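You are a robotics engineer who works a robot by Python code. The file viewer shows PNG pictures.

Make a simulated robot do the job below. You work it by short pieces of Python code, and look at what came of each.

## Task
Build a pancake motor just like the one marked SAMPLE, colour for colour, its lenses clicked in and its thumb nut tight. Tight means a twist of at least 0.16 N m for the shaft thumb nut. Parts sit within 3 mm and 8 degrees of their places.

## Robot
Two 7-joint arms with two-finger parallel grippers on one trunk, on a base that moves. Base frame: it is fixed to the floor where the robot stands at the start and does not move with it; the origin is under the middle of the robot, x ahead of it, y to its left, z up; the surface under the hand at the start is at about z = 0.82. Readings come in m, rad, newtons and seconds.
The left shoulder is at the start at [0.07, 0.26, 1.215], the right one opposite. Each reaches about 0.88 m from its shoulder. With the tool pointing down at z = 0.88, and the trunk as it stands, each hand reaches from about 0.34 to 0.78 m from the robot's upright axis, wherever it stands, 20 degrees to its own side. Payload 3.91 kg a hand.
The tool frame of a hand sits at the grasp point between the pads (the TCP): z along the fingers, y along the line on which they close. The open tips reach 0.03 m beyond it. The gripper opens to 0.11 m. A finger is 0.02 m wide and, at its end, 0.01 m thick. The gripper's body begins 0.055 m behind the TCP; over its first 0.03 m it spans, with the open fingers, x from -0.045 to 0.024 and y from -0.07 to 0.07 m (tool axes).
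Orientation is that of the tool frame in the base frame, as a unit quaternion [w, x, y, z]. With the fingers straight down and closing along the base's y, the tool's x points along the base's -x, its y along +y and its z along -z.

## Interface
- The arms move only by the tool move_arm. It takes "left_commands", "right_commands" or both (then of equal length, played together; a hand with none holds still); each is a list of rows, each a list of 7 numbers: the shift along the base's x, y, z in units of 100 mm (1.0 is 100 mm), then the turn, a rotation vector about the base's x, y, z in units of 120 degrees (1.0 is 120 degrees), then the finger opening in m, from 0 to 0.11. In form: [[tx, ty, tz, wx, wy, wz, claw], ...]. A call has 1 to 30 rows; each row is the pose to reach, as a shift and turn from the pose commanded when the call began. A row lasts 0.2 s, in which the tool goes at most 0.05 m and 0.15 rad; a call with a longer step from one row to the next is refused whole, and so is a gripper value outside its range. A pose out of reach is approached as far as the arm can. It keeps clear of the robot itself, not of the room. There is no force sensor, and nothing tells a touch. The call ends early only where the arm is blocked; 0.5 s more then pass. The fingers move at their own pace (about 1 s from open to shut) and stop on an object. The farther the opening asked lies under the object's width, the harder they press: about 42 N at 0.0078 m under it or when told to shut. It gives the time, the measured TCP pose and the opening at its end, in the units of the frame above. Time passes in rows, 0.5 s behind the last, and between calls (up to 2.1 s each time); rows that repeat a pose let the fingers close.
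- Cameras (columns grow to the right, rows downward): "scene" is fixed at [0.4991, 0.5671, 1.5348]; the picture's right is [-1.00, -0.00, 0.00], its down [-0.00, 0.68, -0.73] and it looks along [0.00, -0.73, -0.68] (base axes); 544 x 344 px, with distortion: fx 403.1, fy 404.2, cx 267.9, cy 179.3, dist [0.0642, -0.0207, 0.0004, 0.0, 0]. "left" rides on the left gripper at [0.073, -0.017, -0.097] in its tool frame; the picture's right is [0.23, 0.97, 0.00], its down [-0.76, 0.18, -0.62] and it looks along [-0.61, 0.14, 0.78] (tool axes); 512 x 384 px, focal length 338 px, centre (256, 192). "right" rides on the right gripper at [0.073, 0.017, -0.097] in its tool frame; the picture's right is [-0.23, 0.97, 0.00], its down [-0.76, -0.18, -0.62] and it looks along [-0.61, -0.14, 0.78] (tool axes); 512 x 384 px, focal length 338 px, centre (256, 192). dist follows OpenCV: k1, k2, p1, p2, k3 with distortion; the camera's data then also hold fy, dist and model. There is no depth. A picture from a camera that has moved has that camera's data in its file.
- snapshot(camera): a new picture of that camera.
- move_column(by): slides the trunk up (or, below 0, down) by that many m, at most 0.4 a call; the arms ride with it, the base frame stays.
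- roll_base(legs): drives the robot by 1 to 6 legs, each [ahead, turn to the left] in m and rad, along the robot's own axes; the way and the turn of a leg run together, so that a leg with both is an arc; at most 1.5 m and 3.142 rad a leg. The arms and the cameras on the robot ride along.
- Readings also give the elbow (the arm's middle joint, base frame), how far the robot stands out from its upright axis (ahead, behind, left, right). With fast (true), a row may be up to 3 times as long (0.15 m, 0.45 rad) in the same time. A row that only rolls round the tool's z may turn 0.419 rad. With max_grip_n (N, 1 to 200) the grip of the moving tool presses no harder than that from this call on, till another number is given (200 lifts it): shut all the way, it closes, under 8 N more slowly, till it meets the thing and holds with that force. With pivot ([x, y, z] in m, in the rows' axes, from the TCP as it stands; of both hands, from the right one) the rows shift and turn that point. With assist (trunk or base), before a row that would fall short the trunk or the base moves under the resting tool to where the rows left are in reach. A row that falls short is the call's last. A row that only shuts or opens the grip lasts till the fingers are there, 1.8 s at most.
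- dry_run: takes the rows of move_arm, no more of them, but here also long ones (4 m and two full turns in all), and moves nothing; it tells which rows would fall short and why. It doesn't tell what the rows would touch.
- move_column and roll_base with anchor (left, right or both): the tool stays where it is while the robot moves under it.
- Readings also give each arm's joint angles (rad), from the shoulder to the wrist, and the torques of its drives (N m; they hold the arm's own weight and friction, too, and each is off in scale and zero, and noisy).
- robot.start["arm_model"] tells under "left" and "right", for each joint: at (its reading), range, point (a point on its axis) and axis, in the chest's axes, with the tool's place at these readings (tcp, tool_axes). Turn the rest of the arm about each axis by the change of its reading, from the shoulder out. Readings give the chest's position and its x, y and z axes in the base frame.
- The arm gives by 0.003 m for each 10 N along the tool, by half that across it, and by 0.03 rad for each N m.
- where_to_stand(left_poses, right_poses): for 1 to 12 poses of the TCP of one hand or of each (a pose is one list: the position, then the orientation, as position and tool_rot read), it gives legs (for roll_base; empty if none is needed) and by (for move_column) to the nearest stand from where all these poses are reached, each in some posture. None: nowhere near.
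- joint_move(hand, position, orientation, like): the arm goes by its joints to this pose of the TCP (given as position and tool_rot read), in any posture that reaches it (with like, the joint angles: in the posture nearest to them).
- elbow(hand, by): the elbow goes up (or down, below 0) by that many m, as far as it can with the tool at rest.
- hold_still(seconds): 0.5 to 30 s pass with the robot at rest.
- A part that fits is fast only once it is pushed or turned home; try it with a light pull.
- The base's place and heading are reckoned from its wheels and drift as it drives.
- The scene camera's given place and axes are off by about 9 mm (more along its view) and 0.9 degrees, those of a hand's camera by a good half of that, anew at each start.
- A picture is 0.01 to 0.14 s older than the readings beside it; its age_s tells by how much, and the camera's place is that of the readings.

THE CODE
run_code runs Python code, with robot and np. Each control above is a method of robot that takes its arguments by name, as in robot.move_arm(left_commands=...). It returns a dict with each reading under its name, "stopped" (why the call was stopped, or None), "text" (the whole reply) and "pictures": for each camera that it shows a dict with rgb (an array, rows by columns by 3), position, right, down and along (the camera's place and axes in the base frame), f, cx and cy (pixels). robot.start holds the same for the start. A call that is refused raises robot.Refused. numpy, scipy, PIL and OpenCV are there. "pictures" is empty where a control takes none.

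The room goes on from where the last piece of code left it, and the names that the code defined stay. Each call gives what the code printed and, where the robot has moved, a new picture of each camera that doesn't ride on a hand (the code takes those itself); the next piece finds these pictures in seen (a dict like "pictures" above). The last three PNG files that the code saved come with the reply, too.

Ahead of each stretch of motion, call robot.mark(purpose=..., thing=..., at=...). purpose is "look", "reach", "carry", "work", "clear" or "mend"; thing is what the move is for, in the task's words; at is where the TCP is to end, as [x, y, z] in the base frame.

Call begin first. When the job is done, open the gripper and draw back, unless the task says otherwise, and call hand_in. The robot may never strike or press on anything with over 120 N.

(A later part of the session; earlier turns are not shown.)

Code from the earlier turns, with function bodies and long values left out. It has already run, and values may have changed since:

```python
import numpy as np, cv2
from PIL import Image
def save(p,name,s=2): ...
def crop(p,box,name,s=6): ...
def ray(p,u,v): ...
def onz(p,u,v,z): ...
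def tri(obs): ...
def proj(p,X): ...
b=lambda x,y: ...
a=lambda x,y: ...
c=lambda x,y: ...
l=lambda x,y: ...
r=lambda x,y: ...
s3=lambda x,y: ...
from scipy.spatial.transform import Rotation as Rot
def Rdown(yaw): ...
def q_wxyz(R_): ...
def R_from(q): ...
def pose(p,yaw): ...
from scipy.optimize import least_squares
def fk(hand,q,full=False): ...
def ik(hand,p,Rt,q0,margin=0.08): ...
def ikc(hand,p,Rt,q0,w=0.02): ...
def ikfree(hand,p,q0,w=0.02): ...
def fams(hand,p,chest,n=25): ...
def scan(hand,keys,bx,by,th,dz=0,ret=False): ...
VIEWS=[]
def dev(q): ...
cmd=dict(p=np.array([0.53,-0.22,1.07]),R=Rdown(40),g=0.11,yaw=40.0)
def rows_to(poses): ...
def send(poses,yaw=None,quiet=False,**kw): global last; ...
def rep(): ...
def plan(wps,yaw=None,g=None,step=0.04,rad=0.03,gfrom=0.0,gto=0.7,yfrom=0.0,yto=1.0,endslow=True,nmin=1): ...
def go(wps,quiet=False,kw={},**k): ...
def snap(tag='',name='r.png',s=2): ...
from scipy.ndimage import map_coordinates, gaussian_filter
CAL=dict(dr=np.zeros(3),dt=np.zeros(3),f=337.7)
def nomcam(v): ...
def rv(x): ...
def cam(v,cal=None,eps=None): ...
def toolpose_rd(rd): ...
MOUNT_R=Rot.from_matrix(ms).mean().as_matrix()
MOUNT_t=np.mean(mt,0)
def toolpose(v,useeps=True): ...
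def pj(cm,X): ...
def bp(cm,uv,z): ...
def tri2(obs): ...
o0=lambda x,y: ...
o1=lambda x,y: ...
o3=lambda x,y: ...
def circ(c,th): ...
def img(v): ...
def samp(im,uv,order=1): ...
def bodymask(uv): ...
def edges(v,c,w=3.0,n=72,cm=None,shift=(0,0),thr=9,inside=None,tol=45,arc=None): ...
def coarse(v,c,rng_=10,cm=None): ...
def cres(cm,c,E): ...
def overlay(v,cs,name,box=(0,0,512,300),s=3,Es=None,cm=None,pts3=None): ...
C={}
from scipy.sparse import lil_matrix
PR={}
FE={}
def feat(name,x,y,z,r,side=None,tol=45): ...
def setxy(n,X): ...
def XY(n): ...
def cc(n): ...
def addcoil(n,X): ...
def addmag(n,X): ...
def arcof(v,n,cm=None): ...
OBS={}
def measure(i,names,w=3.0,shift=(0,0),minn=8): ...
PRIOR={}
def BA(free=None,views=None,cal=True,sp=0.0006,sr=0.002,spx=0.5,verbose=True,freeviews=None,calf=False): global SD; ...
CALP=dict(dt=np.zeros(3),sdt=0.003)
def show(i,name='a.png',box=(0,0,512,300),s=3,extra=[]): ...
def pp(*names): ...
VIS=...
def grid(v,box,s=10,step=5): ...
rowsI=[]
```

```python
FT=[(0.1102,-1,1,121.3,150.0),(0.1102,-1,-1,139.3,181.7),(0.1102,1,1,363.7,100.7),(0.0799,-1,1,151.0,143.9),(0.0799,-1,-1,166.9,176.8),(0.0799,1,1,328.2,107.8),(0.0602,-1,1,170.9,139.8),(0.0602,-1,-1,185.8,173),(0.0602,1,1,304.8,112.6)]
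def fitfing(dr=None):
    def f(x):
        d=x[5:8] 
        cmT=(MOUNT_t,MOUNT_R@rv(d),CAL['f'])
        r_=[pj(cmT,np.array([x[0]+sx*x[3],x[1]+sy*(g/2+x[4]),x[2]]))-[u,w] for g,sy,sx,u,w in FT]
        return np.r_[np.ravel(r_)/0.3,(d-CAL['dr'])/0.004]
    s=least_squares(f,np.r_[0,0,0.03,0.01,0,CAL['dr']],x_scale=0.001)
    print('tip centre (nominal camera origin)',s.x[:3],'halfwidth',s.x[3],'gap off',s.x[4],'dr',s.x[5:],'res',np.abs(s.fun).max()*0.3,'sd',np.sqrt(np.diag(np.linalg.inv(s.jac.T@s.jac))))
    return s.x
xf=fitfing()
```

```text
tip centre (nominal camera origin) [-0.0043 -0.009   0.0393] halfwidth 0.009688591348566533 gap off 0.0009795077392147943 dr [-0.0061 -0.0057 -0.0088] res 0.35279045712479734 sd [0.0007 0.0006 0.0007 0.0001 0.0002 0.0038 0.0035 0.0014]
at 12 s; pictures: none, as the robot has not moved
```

```python
from scipy.optimize._numdiff import approx_derivative, group_columns
def toolcam(cl=None):
    cl=cl or CAL; return (MOUNT_t+MOUNT_R@cl['dt'],MOUNT_R@rv(cl['dr']),cl['f'])
def fingres(cl):
    F_=np.array(FT); X=np.stack([F_[:,2]*0.0097,F_[:,1]*(F_[:,0]/2+0.00098),0.03+0*F_[:,0]],1)
    return ((pj(toolcam(cl),X)-F_[:,3:5])/0.5).ravel()
def BA(free=None,views=None,cal=True,sp=0.0006,sr=0.002,spx=0.5,verbose=True,freeviews=None,calf=False):
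    obs=[(k,E) for k,E in OBS.items() if views is None or k[0] in views]
    vs=sorted({k[0] for k,_ in obs}); fv=vs if freeviews is None else [i for i in vs if i in freeviews]
    used=[]; [used.append(t) for k,_ in obs for t in FE[k[1]]['keys'] if t not in used]
    free=[t for t in used if t not in FIXED] if free is None else [t for t in free if t in used]
    nk=len(free); nc=7 if cal else 0
    x0=np.r_[[PR[t] for t in free],(np.r_[CAL['dr'],CAL['dt'],CAL['f']/1e3] if cal else []),np.concatenate([VIEWS[i].get('eps',np.zeros(6)) for i in fv]) if fv else []]
    p0={t:PRIOR.get(t,(PR[t],0.05)) for t in free}
    def un(x):
        P=dict(PR);P.update(zip(free,x[:nk]))
        cl=dict(dr=x[nk:nk+3],dt=x[nk+3:nk+6],f=x[nk+6]*1e3) if cal else CAL
        ep={i:x[nk+nc+6*j:nk+nc+6*j+6] for j,i in enumerate(fv)}
        return P,cl,ep
    wts=[np.sqrt(min(1,12/len(E)))/spx for _,E in obs]; rw=[np.ones(len(E)) for _,E in obs]
    def parts(x):
        P,cl,ep=un(x); cms={i:cam(VIEWS[i],cl,ep.get(i)) for i in vs}
        return [cres(cms[k[0]],FE[k[1]]['fn'](P),E) for k,E in obs]
    def f(x):
        P,cl,ep=un(x); out=[r_*w_*q_ for r_,w_,q_ in zip(parts(x),wts,rw)]
        out.append(np.array([(P[t]-p0[t][0])/p0[t][1] for t in free]))
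        if cal: out.append(np.r_[cl['dr']/0.008,cl['dt']/0.008,(cl['f']-337.7)/(3.0 if calf else 0.01)])
        for i in fv: out.append(ep[i]/np.array([sp]*3+[sr]*3))
        if cal: out.append(fingres(cl))
        return np.concatenate(out)
    m=len(f(x0)); Sp=np.zeros((m,len(x0)),bool); r0=0
    for k,E in obs:
        cols=[free.index(t) for t in FE[k[1]]['keys'] if t in free]+list(range(nk,nk+nc))
        if k[0] in fv: j=fv.index(k[0]); cols+=list(range(nk+nc+6*j,nk+nc+6*j+6))
        Sp[r0:r0+len(E),cols]=1; r0+=len(E)
    for j in range(len(x0)): Sp[r0+j,j]=1
    Sp[r0+len(x0):,nk:nk+nc]=1
    from scipy.sparse import csc_matrix
    Sp=csc_matrix(Sp.astype(np.int8)); gr=group_columns(Sp); x=x0.copy()
    for sc in [3.0,1.5,0.8,0.5,0.5]:
        for j,r_ in enumerate(parts(x)): rw[j]=1/np.sqrt(1+(r_/sc)**2)
        J=approx_derivative(f,x,method='2-point',abs_step=1e-7,sparsity=(Sp,gr)); H=(J.T@J).toarray()
        x=x-np.linalg.solve(H,J.T@f(x))
    P,cl,ep=un(x); PR.update(P); CAL.update({k:np.array(t) if k!='f' else float(t) for k,t in cl.items()})
    for i in fv: VIEWS[i]['eps']=ep[i].copy()
    sd=np.sqrt(np.diag(np.linalg.inv(H))); global SD; SD=dict(zip(free,sd))
    rs=parts(x)
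    if verbose:
        print('median |res|',np.median(np.abs(np.concatenate(rs))).round(3),'bad:',[(k,round(float(np.median(np.abs(r_))),1)) for (k,_),r_ in zip(obs,rs) if np.median(np.abs(r_))>0.6])
        if cal: print('cal dr',CAL['dr'],'dt(tool axes)',MOUNT_R@CAL['dt'],'f',round(CAL['f'],2),'sd',sd[nk:nk+7],'fing',np.abs(fingres(CAL)).max().round(1)*0.5)
        if verbose>1 or len(fv)<6:
            for i in fv: print(' eps',i,(ep[i]*1000).round(1))
    return {k:r_ for (k,_),r_ in zip(obs,rs)}
FIXED=set()
BA();BA()
pp('coil','mag','nut','bear','W1','red1','G1','Y1')
for i in [0,1,3]:
    P_,A_=toolpose(VIEWS[i]);print(i,(P_-VIEWS[i]['cmd']['p'])*1000,Rot.from_matrix(A_@VIEWS[i]['cmd']['R'].inv().as_matrix()).as_rotvec())
for n,u in dict(padY=(969,596),padG=(925,690),padW=(1108,565)).items(): print(n,bp(cam(VIEWS[0]),np.array(u)/3,0.835))
```

```text
median |res| 0.131 bad: []
cal dr [-0.0047 -0.0058 -0.0088] dt(tool axes) [ 0.0041  0.009  -0.0094] f 337.7 sd [0.0033 0.0035 0.0017 0.0006 0.0005 0.0003 0.    ] fing 0.35
 eps 0 [-0.2 -0.4 -0.1 -1.   0.4  0. ]
 eps 1 [ 0.4  0.2  0.2  0.5 -0.8  0.1]
 eps 3 [-0.2  0.2 -0.1 -0.1 -0.1  0.1]
median |res| 0.132 bad: []
cal dr [-0.0046 -0.0057 -0.0088] dt(tool axes) [ 0.0041  0.009  -0.0094] f 337.7 sd [0.0033 0.0035 0.0017 0.0006 0.0005 0.0003 0.    ] fing 0.35
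 eps 0 [-0.2 -0.4 -0.2 -0.9  0.5  0. ]
 eps 1 [ 0.4  0.2  0.2  0.5 -0.8  0.1]
 eps 3 [-0.2  0.2 -0.1 -0.1 -0.1  0.1]
coil_z=0.8584±1.8  coil_r=0.0199±0.2  coil_h=0.0070±0.1  mag_z=0.8570±1.6  mag_r=0.0088±0.1  nut_z=0.8473±1.8  nut_r=0.0128±0.2  bear_z=0.8444±1.8  bear_r=0.0107±0.2  bear_r2=0.0100  mag_z0=0.8347±1.7  coil_z0=0.8285  G1.x=0.6651±1.8  G1.y=-0.1817±0.8  W1old.x=0.4913±0.7  W1old.y=-0.1950±0.5  W1.x=0.5529±1.2  W1.y=-0.1612±0.7  Y1.x=0.6952±2.0  Y1.y=-0.1383±1.0  red1.x=0.5632±1.0  red1.y=-0.1971±0.6  nut.x=0.5989±1.3  nut.y=-0.2074±0.6  bear.x=0.6109±1.3  bear.y=-0.3160±0.9
0 [-0.1246  0.5447 -0.1735] [ 0.0036  0.0058 -0.0005]
1 [-0.2889  0.4497  0.5278] [-0.0023 -0.0006 -0.0013]
3 [ 0.6124 -0.9832  0.4501] [ 0.0033 -0.0036 -0.0031]
padY [ 0.6671 -0.0435  0.835 ]
padG [ 0.7248 -0.0293  0.835 ]
padW [ 0.6256 -0.0005  0.835 ]
at 12 s; pictures: none, as the robot has not moved
```

```python
robot.mark(purpose='reach',thing='white coil',at=[0.553,-0.161,0.873])
go([(0.5529,-0.1612,0.905)],yaw=80,g=0.054)
```

```text
t 14.4 pos [ 0.5525 -0.1607  0.905 ] err mm [-0.4  0.5  0. ] rot [0.002 0.001 0.003] gap 0.0539 
  q [ 1.414  0.939 -2.154  1.984 -0.934 -0.349  1.574] tq [16.45  3.15  6.39  1.18  0.01 -0.44  0.07]
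at 14 s; pictures: scene
```

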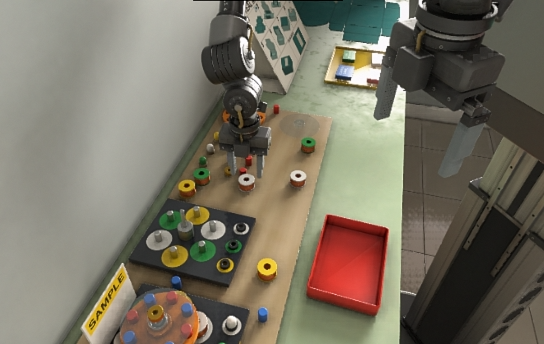

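```python
v=snap('preW1',None);i=v['i']
overlay(v,[cc(n) for n in ['W1','W1h','red1','red1b','nut','G1','Y1','red2']],'a.png');
```

```text
view 5 preW1
at 14 s; pictures: a.png
```

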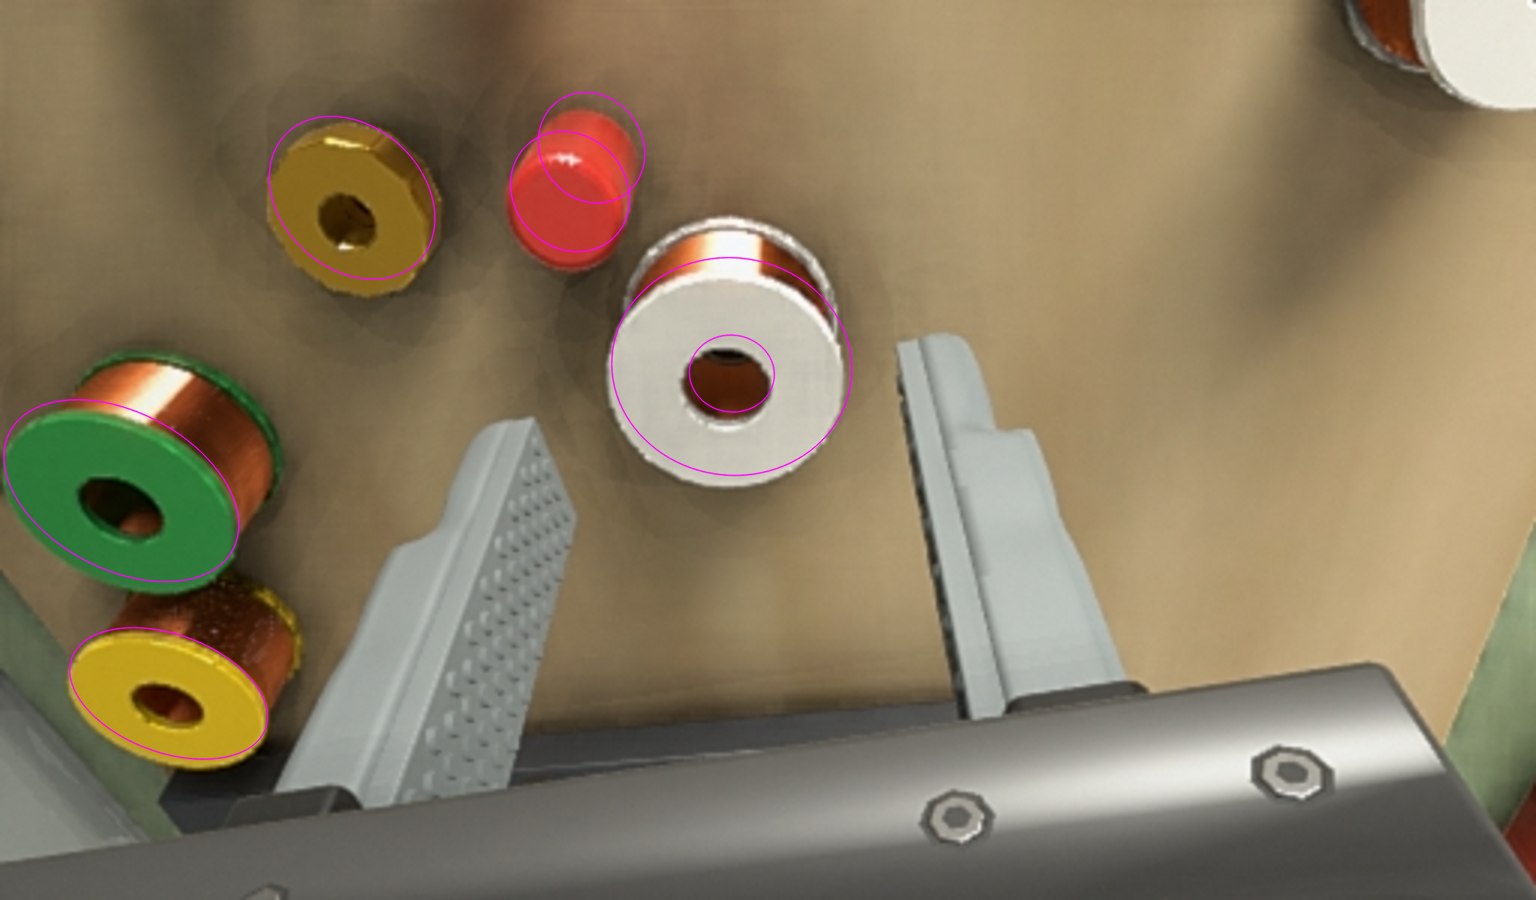

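```python
def register(i,names,anchor=None,rng_=10,**kw):
    v=VIEWS[i]; sh=coarse(v,cc(anchor or names[0]),rng_)
    measure(i,names,w=3,shift=sh)
    BA(free=[],views=[i],cal=False,sp=0.003,verbose=False)
    measure(i,names,w=2.5)
    BA(free=[],views=[i],cal=False,sp=0.003,verbose=False)
    measure(i,names,w=2)
register(5,['W1','W1h','red1','red1b','nut','G1','G1h','Y1','Y1h'])
print(VIEWS[5]['eps']*1000)
FT+= [(0.0539,-1,1,176.7,138.5),(0.0539,1,1,298.2,114.0)]
BA();show(5)
pp('coil','mag','nut','bear','W1','red1','G1','Y1')
_f=fingres; fingres=lambda cl:_f(cl)*0.01
BA(); pp('coil','mag','nut','bear','W1','red1','G1','Y1'); fitfing()
BA(calf=True); pp('coil','mag','nut','bear','W1','red1','G1','Y1'); fitfing()
fingres=_f
```

```text
[-1.9057 -1.9521  0.0171  0.7406  3.5032  0.283 ]
median |res| 0.154 bad: [((5, 'red1'), 0.9)]
cal dr [-0.0091 -0.0029 -0.0077] dt(tool axes) [ 0.0048  0.0086 -0.0091] f 337.7 sd [0.0024 0.0025 0.0016 0.0004 0.0004 0.0003 0.    ] fing 0.6
 eps 0 [-0.  -0.4  0.1 -0.9 -0.6 -0.6]
 eps 1 [ 0.7  0.6  0.3  0.7 -0.8  0. ]
 eps 3 [ 0.1  0.9 -0.4 -0.  -0.3  1.3]
 eps 5 [-0.8 -1.1 -0.1 -0.7  1.3 -0.2]
coil_z=0.8573±1.0  coil_r=0.0200±0.1  coil_h=0.0071±0.1  mag_z=0.8558±1.1  mag_r=0.0088±0.1  nut_z=0.8462±1.3  nut_r=0.0129±0.2  bear_z=0.8433±1.3  bear_r=0.0107±0.2  bear_r2=0.0100  mag_z0=0.8333±1.2  coil_z0=0.8285  G1.x=0.6675±1.1  G1.y=-0.1804±0.6  W1old.x=0.4922±0.4  W1old.y=-0.1939±0.4  W1.x=0.5543±0.6  W1.y=-0.1600±0.5  Y1.x=0.6979±1.2  Y1.y=-0.1366±0.8  red1.x=0.5647±0.6  red1.y=-0.1959±0.4  nut.x=0.6007±0.8  nut.y=-0.2061±0.5  bear.x=0.6125±1.0  bear.y=-0.3153±0.6
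median |res| 0.15 bad: [((5, 'red1'), 0.8)]
cal dr [-0.0069 -0.0045 -0.0075] dt(tool axes) [ 0.0038  0.0118 -0.0037] f 337.7 sd [0.0026 0.0051 0.0061 0.0013 0.0041 0.0051 0.    ] fing 0.1
 eps 0 [-0.1 -0.4 -0.2 -1.  -0.2 -0.5]
 eps 1 [ 0.4  0.3  0.3  0.3 -1.  -0.1]
 eps 3 [-0.3  0.2 -0.3 -0.6 -0.2  0.7]
 eps 5 [-0.1 -0.1  0.1  0.   1.2  0.1]
coil_z=0.8528±6.4  coil_r=0.0199±0.1  coil_h=0.0071±0.1  mag_z=0.8514±6.4  mag_r=0.0088±0.1  nut_z=0.8416±6.5  nut_r=0.0128±0.2  bear_z=0.8387±6.5  bear_r=0.0106±0.2  bear_r2=0.0100  mag_z0=0.8290±6.5  coil_z0=0.8285  G1.x=0.6644±1.5  G1.y=-0.1787±1.7  W1old.x=0.4903±1.1  W1old.y=-0.1918±1.0  W1.x=0.5519±1.1  W1.y=-0.1583±1.1  Y1.x=0.6947±1.6  Y1.y=-0.1352±1.9  red1.x=0.5623±1.2  red1.y=-0.1940±1.2  nut.x=0.5982±1.4  nut.y=-0.2042±1.4  bear.x=0.6099±1.9  bear.y=-0.3129±1.7
tip centre (nominal camera origin) [-0.0049 -0.0091  0.0397] halfwidth 0.009743884895815388 gap off 0.0011902098210962047 dr [-0.0083 -0.0055 -0.0083] res 0.42520253679322195 sd [0.0006 0.0005 0.0006 0.0001 0.0002 0.0037 0.0034 0.0014]
median |res| 0.149 bad: [((5, 'red1'), 0.8)]
cal dr [-0.0069 -0.0046 -0.0074] dt(tool axes) [ 0.0037  0.0118 -0.0033] f 337.37 sd [0.0026 0.0051 0.0061 0.0013 0.0041 0.0051 0.0017] fing 0.1
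 eps 0 [-0.1 -0.4 -0.2 -1.  -0.3 -0.6]
 eps 1 [ 0.4  0.3  0.3  0.3 -1.  -0.1]
 eps 3 [-0.3  0.2 -0.3 -0.6 -0.2  0.7]
 eps 5 [-0.1 -0.1  0.2  0.   1.2  0.2]
coil_z=0.8525±6.4  coil_r=0.0199±0.1  coil_h=0.0071±0.1  mag_z=0.8511±6.4  mag_r=0.0088±0.1  nut_z=0.8413±6.5  nut_r=0.0128±0.2  bear_z=0.8384±6.5  bear_r=0.0107±0.2  bear_r2=0.0100  mag_z0=0.8287±6.5  coil_z0=0.8285  G1.x=0.6645±1.5  G1.y=-0.1787±1.7  W1old.x=0.4902±1.1  W1old.y=-0.1918±1.0  W1.x=0.5519±1.1  W1.y=-0.1582±1.1  Y1.x=0.6947±1.7  Y1.y=-0.1352±1.9  red1.x=0.5623±1.2  red1.y=-0.1940±1.2  nut.x=0.5982±1.4  nut.y=-0.2042±1.4  bear.x=0.6099±1.9  bear.y=-0.3130±1.7
tip centre (nominal camera origin) [-0.0048 -0.0091  0.0396] halfwidth 0.009742638415060229 gap off 0.0011897084845251579 dr [-0.0082 -0.0055 -0.0083] res 0.4233435562200896 sd [0.0006 0.0005 0.0006 0.0001 0.0002 0.0037 0.0034 0.0014]
at 14 s; pictures: a.png
```

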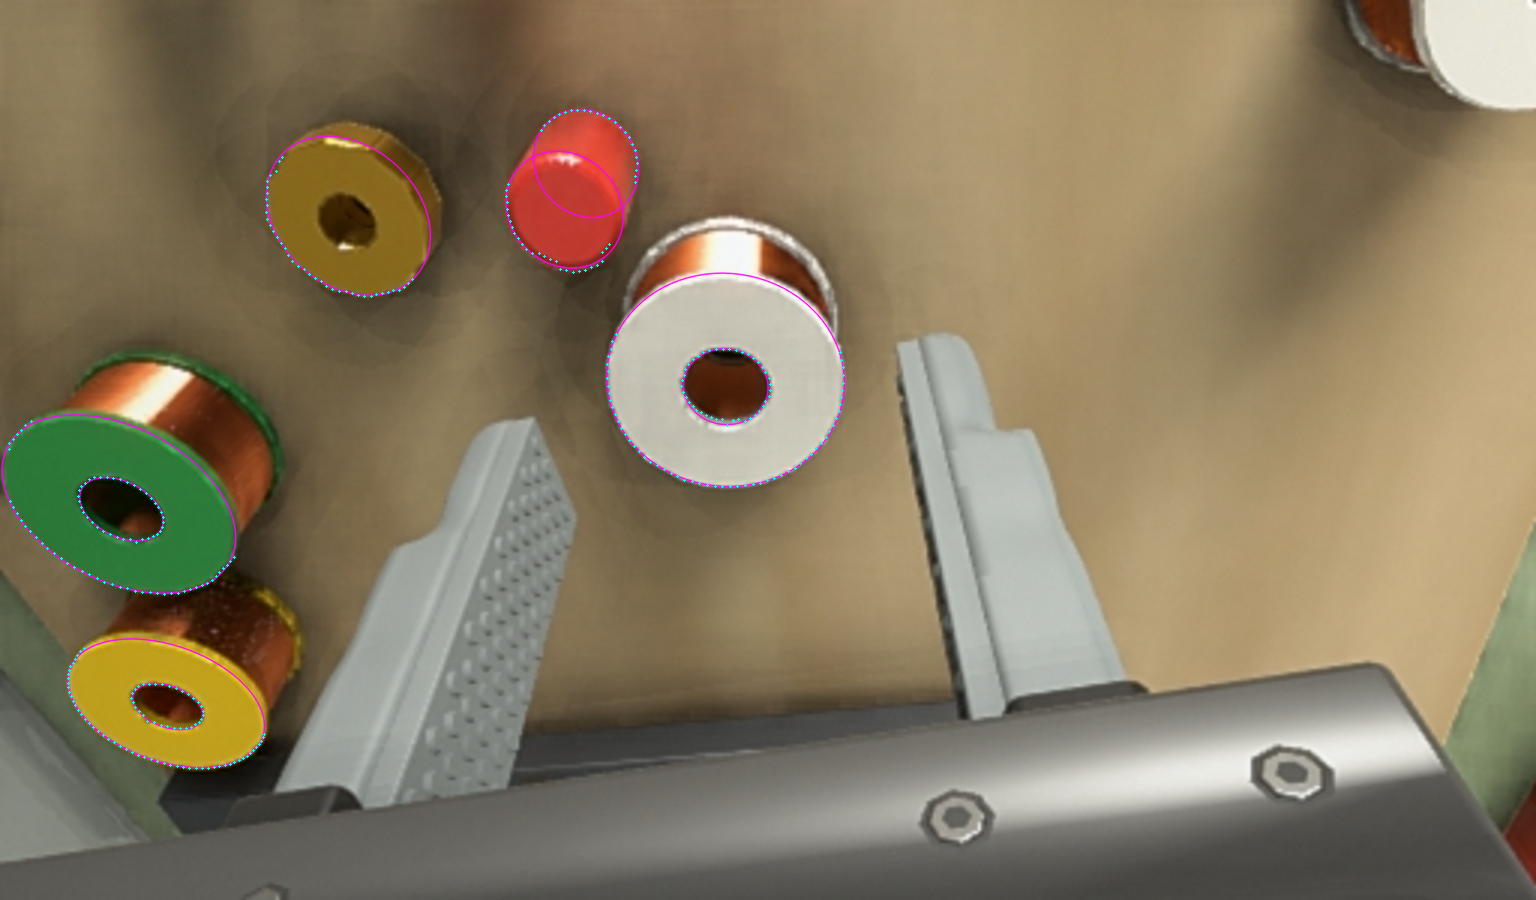

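```python
CAL['f']=337.7
BA(verbose=False);BA(verbose=False)
def tip(v,z=0.03):
    P_,A_=toolpose(v); return P_+A_[:,2]*z
def cmdfor(v,Xtip,ztool=0.03):   # command that brings the tool point (0,0,ztool) to Xtip, judged from view v
    return v['cmd']['p']+(np.array(Xtip)-tip(v,ztool))
tgt=cmdfor(VIEWS[5],np.r_[XY('W1'),PR['coil_z']-0.015]);print(tgt,tgt-cmd['p'])
go([(tgt[0],tgt[1],cmd['p'][2]-0.012),tgt],step=0.02,rad=0.008)
def grip(g,n=None,quiet=False):
    kw={} if n is None else dict(max_grip_n=n)
    return send([(cmd['p'],cmd['R'],g)],quiet=quiet,**kw)
grip(0.0,20)
v=snap('graspW1','a.png',3)
```

```text
[ 0.5537 -0.1608  0.8731] [ 0.0008  0.0004 -0.0319]
t 15.4 pos [ 0.5537 -0.1615  0.8732] err mm [-0.  -0.7  0.1] rot [0.003 0.003 0.   ] gap 0.0539 
  q [ 1.333  0.913 -2.15   1.906 -0.867 -0.365  1.52 ] tq [17.02  4.21  5.62  1.2  -0.02 -0.41  0.01]
t 16.9 pos [ 0.5542 -0.1617  0.873 ] err mm [ 0.5 -0.9 -0.1] rot [ 0.003 -0.     0.   ] gap 0.0389 
  q [ 1.332  0.915 -2.149  1.904 -0.866 -0.368  1.517] tq [16.43  3.89  5.86  0.36 -0.08 -0.25  0.04]
view 6 graspW1
at 17 s; pictures: scene, a.png
```

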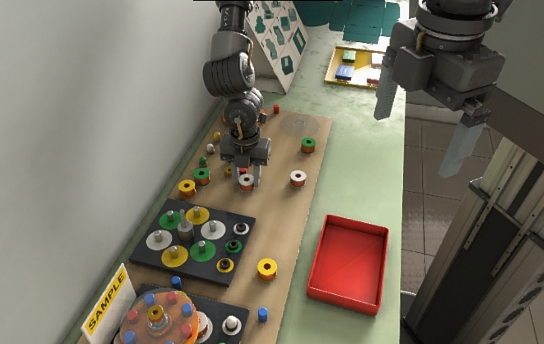

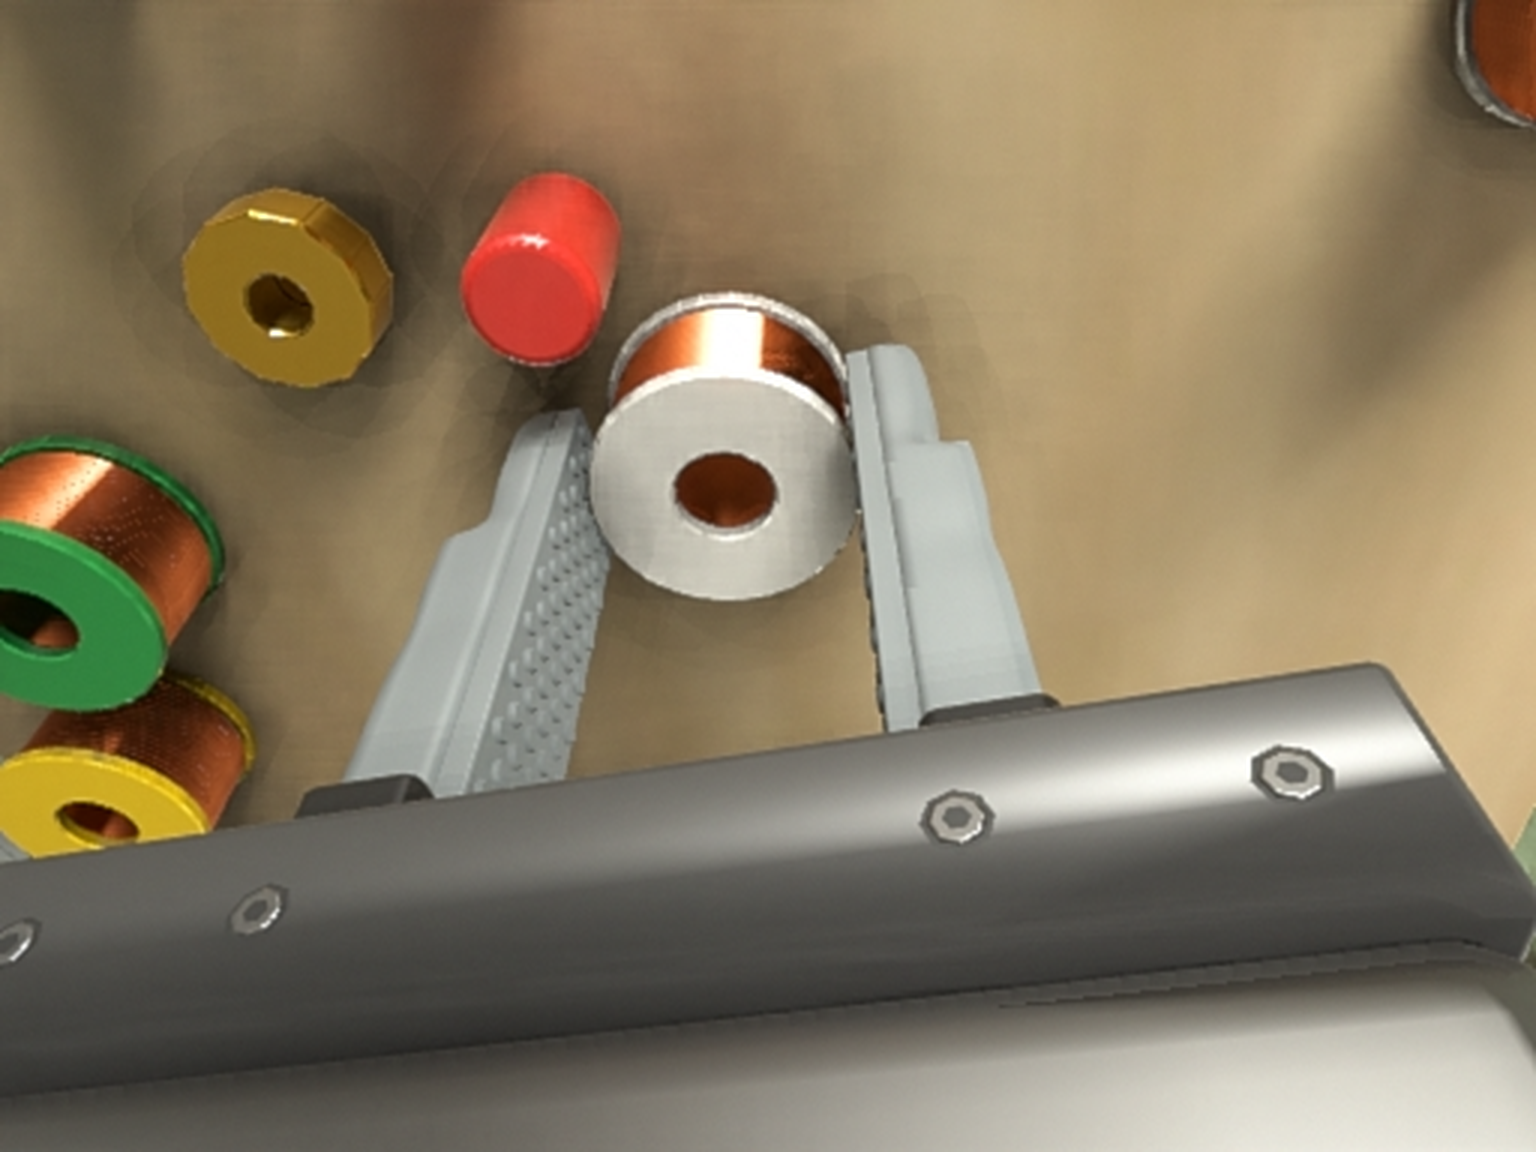

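```python
robot.mark(purpose='carry',thing='white coil',at=[0.62,0.0,0.885])
go([cmd['p']+[0,0,0.05],(0.60,-0.05,0.985)],yaw=70,rad=0.04)
```

```text
t 18.6 pos [ 0.5985 -0.0506  0.9868] err mm [-1.5 -0.6  1.8] rot [0.    0.    0.004] gap 0.0389 
  q [ 1.583  0.702 -2.016  1.904 -1.152 -0.131  1.962] tq [20.66  1.41  7.55 -0.34  0.08 -0.42 -0.06]
at 19 s; pictures: scene
```

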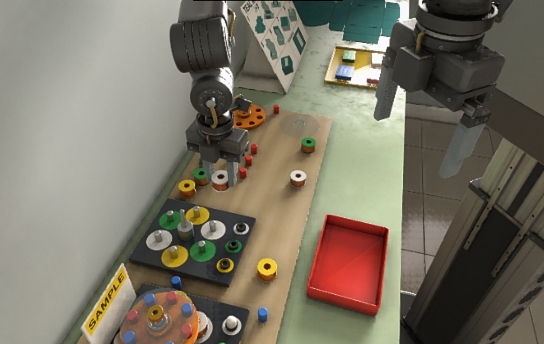

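```python
v=snap('plate1','a.png',3)
```

```text
view 7 plate1
at 19 s; pictures: a.png
```

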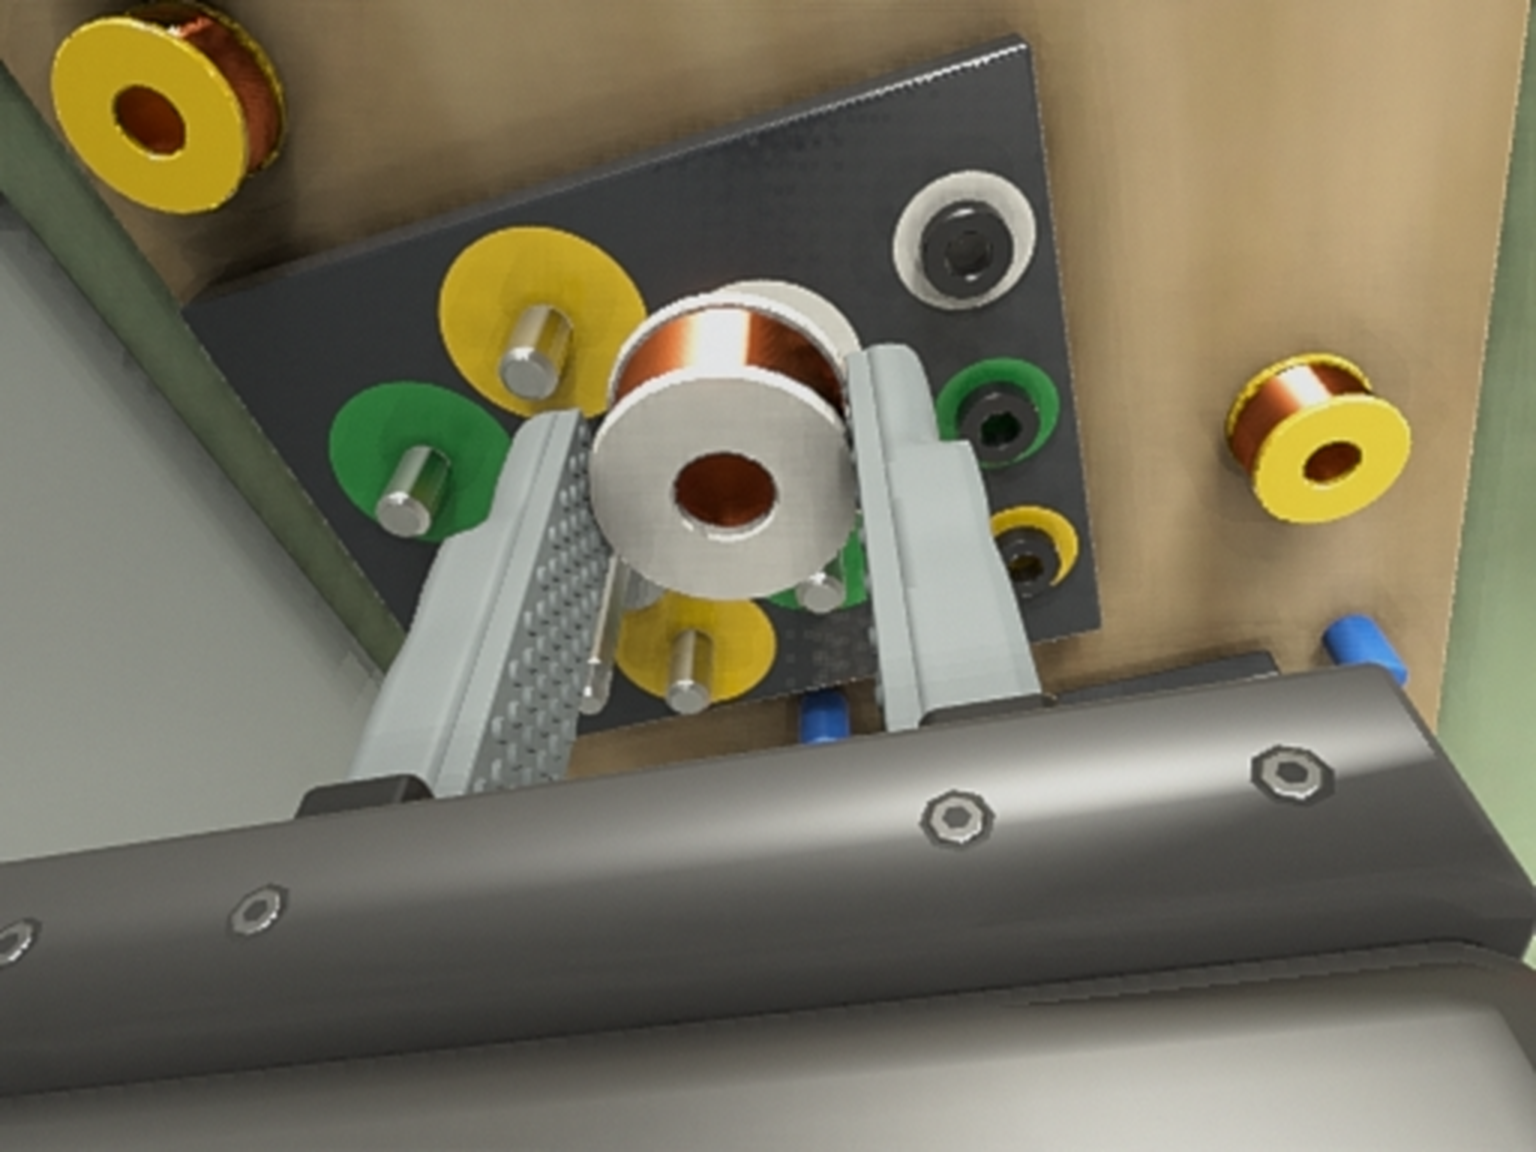

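```python
def setmask(v,held=None,dil=2):
    g=v['rd']['right_finger_gap']; m=np.zeros((384,512),np.uint8); tc=toolcam()
    def hull(X): cv2.fillConvexPoly(m,cv2.convexHull(pj(tc,np.array(X)).round().astype(np.int32)),1)
    for s in(-1,1):
        for z0,z1,t0,t1,w0,w1 in[(0.0305,0.011,0.011,0.011,0.0102,0.011),(0.013,-0.03,0.017,0.019,0.011,0.014)]:
            hull([(x*w,s*(g/2+y*t),z) for z,t,w in((z0,t0,w0),(z1,t1,w1)) for x in(-1,1) for y in(0,1)])
    v['fmask']=cv2.dilate(m,np.ones((2*dil+1,)*2,np.uint8))>0
    for (x,y,z0,z1,r_) in (held or []):
        th=np.linspace(0,2*np.pi,40); hull(np.r_[circ([x,y,z0,r_],th),circ([x,y,z1,r_],th)])
    v['mask']=cv2.dilate(m,np.ones((2*dil+1,)*2,np.uint8))>0
for i in [0,1,3,5]: setmask(VIEWS[i])
setmask(VIEWS[7],[(0,0,0.015,0.039,0.0205)])
o7=lambda x,y:(7,x/3-.33,y/3-.33)
for k,o in dict(padY=[o0(969,596),o7(542,322)],padG=[o0(925,690),o7(422,460)],postY=[o0(979,634),o7(528,376)],postG2=[o0(1204,677),o7(819,594)],Y2=[o0(1533,458),o7(1333,461)]).items(): print(k,*tri2(o))
c7=cam(VIEWS[7])
for k,u in dict(padY=(542,322),padG=(422,460),padY2=(696,648),sW=(964,240),sG=(998,412),sY=(1028,550)).items(): print(k,bp(c7,np.array(u)/3-.33,0.843))
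for k,u in dict(Y=(528,376),G=(402,517),Y2=(687,696),G2=(819,594)).items(): print(k,bp(c7,np.array(u)/3-.33,0.868))
```

```text
padY [ 0.6578 -0.052   0.8514] [0.5925 0.5925]
padG [ 0.7138 -0.0381  0.8508] [0.3327 0.3327]
postY [ 0.6622 -0.0474  0.8684] [0.5111 0.5111]
postG2 [0.6353 0.0459 0.8746] [0.802 0.802]
Y2 [0.5022 0.0822 0.8682] [1.4983 1.4983]
padY [ 0.6611 -0.0497  0.843 ]
padG [ 0.7189 -0.0356  0.843 ]
padY2 [0.6947 0.068  0.843 ]
sW [ 0.5578 -0.0097  0.843 ]
sG [0.5711 0.0396 0.843 ]
sY [0.5838 0.0892 0.843 ]
Y [ 0.6619 -0.0471  0.868 ]
G [ 0.7195 -0.0331  0.868 ]
Y2 [0.6942 0.0651 0.868 ]
G2 [0.6374 0.0514 0.868 ]
at 19 s; pictures: none, as the robot has not moved
```

```python
PR.update({'pl.x':0.678,'pl.y':0.009,'pl.a':np.radians(-15),'pl.z':0.845,'pl.R':0.06,'pl.pr':0.027,'pl.sa':0.111,'pl.sb':0.051,'pl.sr':0.017,'pl.postz':0.868,'pl.postr':0.0065})
POSTS=dict(Wn=210,Y=270,G=330,Wf=30,Yf=90,Gn=150)  # local azimuth
def plxy(P,lx,ly):
    c_,s_=np.cos(P['pl.a']),np.sin(P['pl.a']); return [P['pl.x']+c_*lx-s_*ly,P['pl.y']+s_*lx+c_*ly]
def postxy(P,k): a_=np.radians(POSTS[k]); return plxy(P,P['pl.R']*np.cos(a_),P['pl.R']*np.sin(a_))
SOCK=dict(W=-1,G=0,Y=1)
def sockxy(P,k): return plxy(P,-P['pl.sa'],SOCK[k]*P['pl.sb'])
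base=['pl.x','pl.y','pl.a']
for k in POSTS:
    FE['pad'+k]=dict(keys=base+['pl.R','pl.z','pl.pr'],fn=lambda P,k=k:np.array(postxy(P,k)+[P['pl.z'],P['pl.pr']]),side=None,tol=45)
    FE['post'+k]=dict(keys=base+['pl.R','pl.postz','pl.postr'],fn=lambda P,k=k:np.array(postxy(P,k)+[P['pl.postz'],P['pl.postr']]),side=('top',85),tol=0)
for k in SOCK:
    FE['sp'+k]=dict(keys=base+['pl.sa','pl.sb','pl.z','pl.sr'],fn=lambda P,k=k:np.array(sockxy(P,k)+[P['pl.z'],P['pl.sr']]),side=('bot',140),tol=45)
addcoil('Y2',bp(c7,[444,153.3],PR['coil_z']))
addmag('blue4',[0.508,0.19]);addmag('blue3',[0.675,0.129])
PLATE=[n for n in FE if n[:3] in('pad','pos') or n[:2]=='sp']
overlay(VIEWS[7],[cc(n) for n in PLATE+['Y1','Y2']],'a.png');overlay(VIEWS[0],[cc(n) for n in PLATE+['Y1','Y2']],'b.png',(250,100,512,260),5);
```

```text
at 19 s; pictures: a.png, b.png
```

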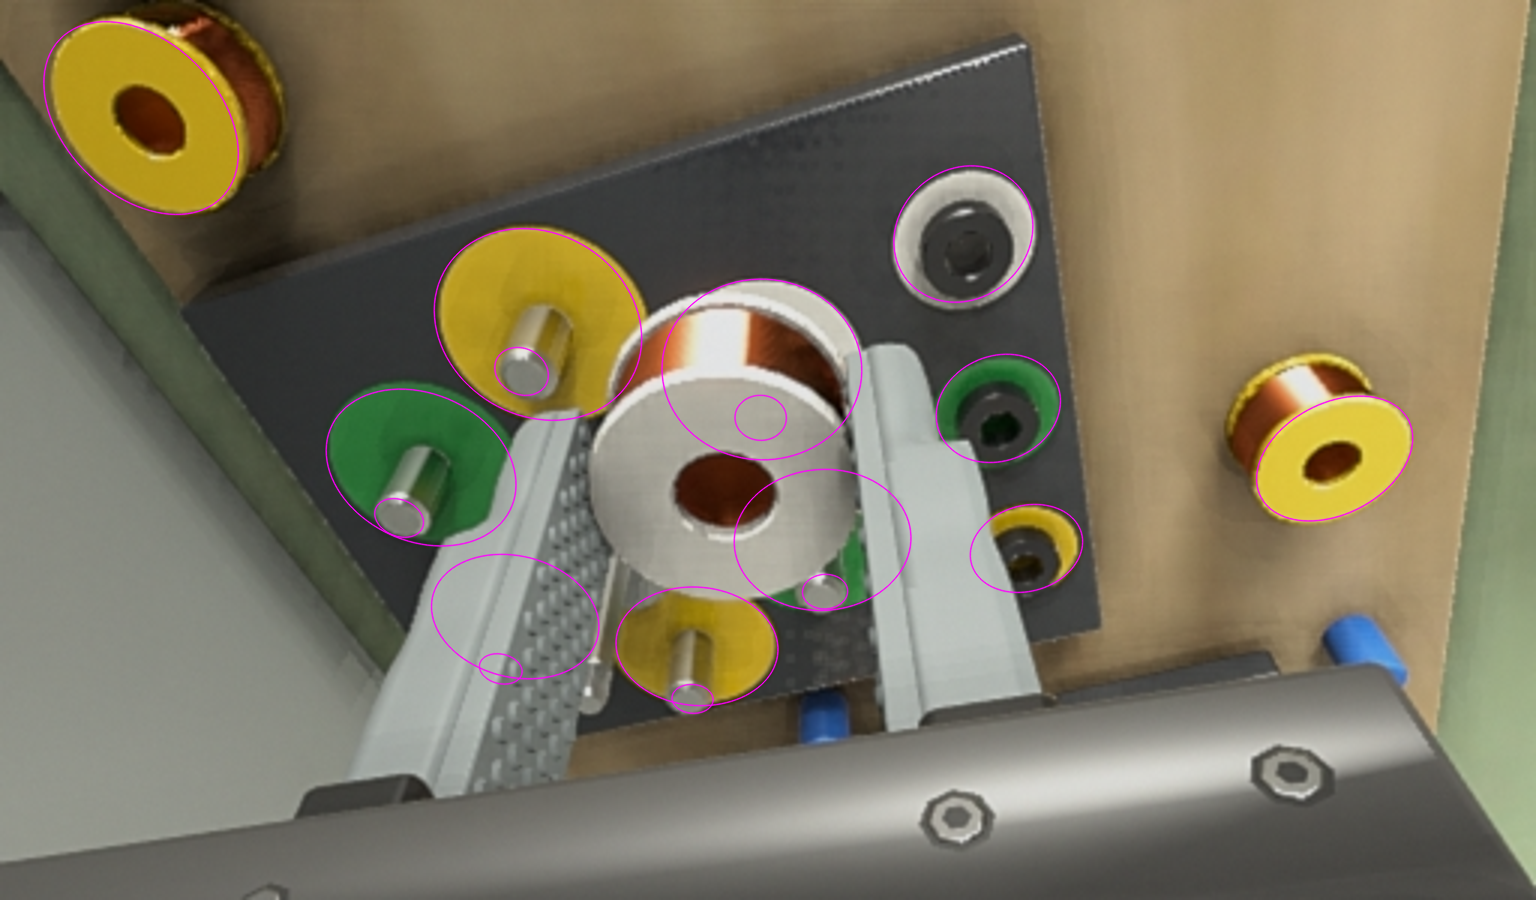

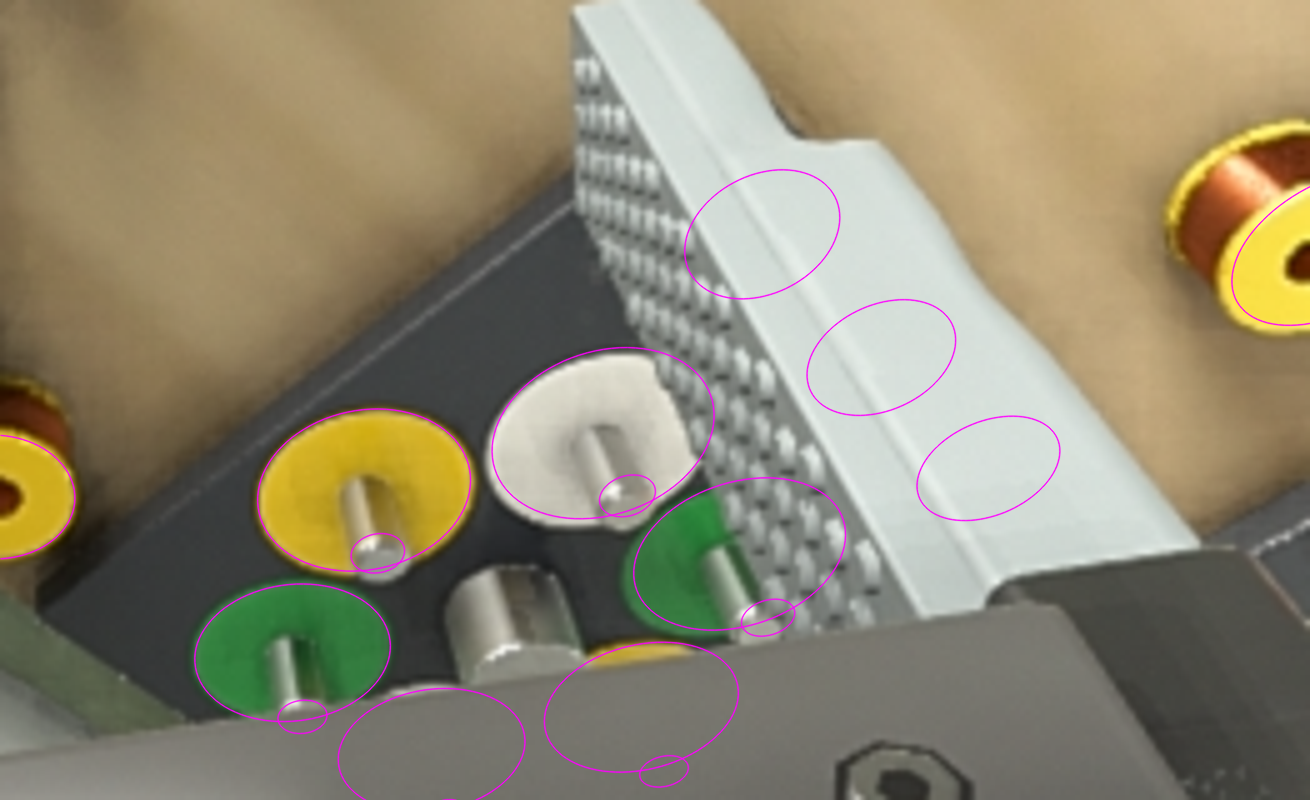

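```python
V7=['padY','padG','padYf','padWn','spW','spG','spY','Y1','Y1h','Y2','Y2h','postY','postG','postYf','postGn']
V0=['padY','padG','padWn','padGn','Y2','postY']
for w in [4,2.5,2]:
    measure(7,V7,w=w);measure(0,V0,w=w);measure(1,['spW','spG','spY'],w=w)
    BA(verbose=(w==2))
pp('coil','mag','pl','Y2','Y1')
show(7,'a.png');show(0,'b.png',(250,100,512,260),5)
# held part: circles in tool frame
def heldfit(v,specs,x0,name=None,fix={},ws=(4,2.5,2),box=(180,70,310,230)):
    # specs: list of (dz, r, arc, tol): circle at tool z = z+dz ; x0=(x,y,z)
    tc=toolcam(); vv=dict(rgb=v['rgb'],mask=v['fmask']); x=np.array(x0,float)
    for w in ws:
        Es=[edges(vv,np.r_[x[:2],x[2]+dz,r_],w=w,cm=tc,tol=tol,arc=arc,n=90) for dz,r_,arc,tol in specs]
        def f(x):
            return np.concatenate([cres(tc,np.r_[x[:2],x[2]+dz,r_],E) for (dz,r_,_,_),E in zip(specs,Es) if len(E)]+[[(x[k]-val)/sd*3 for k,(val,sd) in fix.items()]])
        s=least_squares(f,x,loss='cauchy',f_scale=0.5,x_scale=0.001); x=s.x
    if name: overlay(vv,[np.r_[x[:2],x[2]+dz,r_] for dz,r_,_,_ in specs],name,box,6,Es,cm=tc)
    print('held (mm)',(x*1000).round(2),'res',np.median(np.abs(s.fun)).round(2),'n',[len(E) for E in Es])
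    return x
COILSPEC=lambda:[(0,PR['coil_r'],(80,115),45),(0,PR['coil_h'],None,0)]
hx=heldfit(VIEWS[7],COILSPEC(),(0,0,0.015),'c.png')
```

```text
median |res| 0.118 bad: [((5, 'red1'), 0.8)]
cal dr [-0.0091 -0.0009 -0.0086] dt(tool axes) [ 0.0049  0.0083 -0.0092] f 337.7 sd [0.0018 0.0018 0.0014 0.0003 0.0003 0.0003 0.    ] fing 0.65
 eps 0 [-0.2 -0.3  0.  -0.9 -0.5 -0.2]
 eps 1 [ 0.5  0.7  0.3  0.4 -0.7  0.4]
 eps 3 [-0.1  1.  -0.3 -0.1 -0.2  1.5]
 eps 5 [-1.2 -0.8 -0.  -0.4  1.1  0.2]
 eps 7 [ 1.  -0.5 -0.   0.1 -0.5  0.3]
coil_z=0.8576±0.8  coil_r=0.0200±0.1  coil_h=0.0071±0.0  mag_z=0.8561±0.9  mag_r=0.0088±0.1  mag_z0=0.8336±0.9  coil_z0=0.8285  Y1.x=0.6971±0.8  Y1.y=-0.1362±0.5  pl.x=0.6766±0.9  pl.y=0.0067±0.9  pl.a=-0.2782±2.2  pl.z=0.8478±1.0  pl.R=0.0581±0.2  pl.pr=0.0272±0.1  pl.sa=0.1082±0.4  pl.sb=0.0500±0.3  pl.sr=0.0172±0.1  pl.postz=0.8717±0.9  pl.postr=0.0071±0.2  Y2.x=0.5005±0.6  Y2.y=0.0932±1.1
held (mm) [-0.11  0.51 14.  ] res 0.19 n [21, 78]
at 19 s; pictures: a.png, b.png, c.png
```

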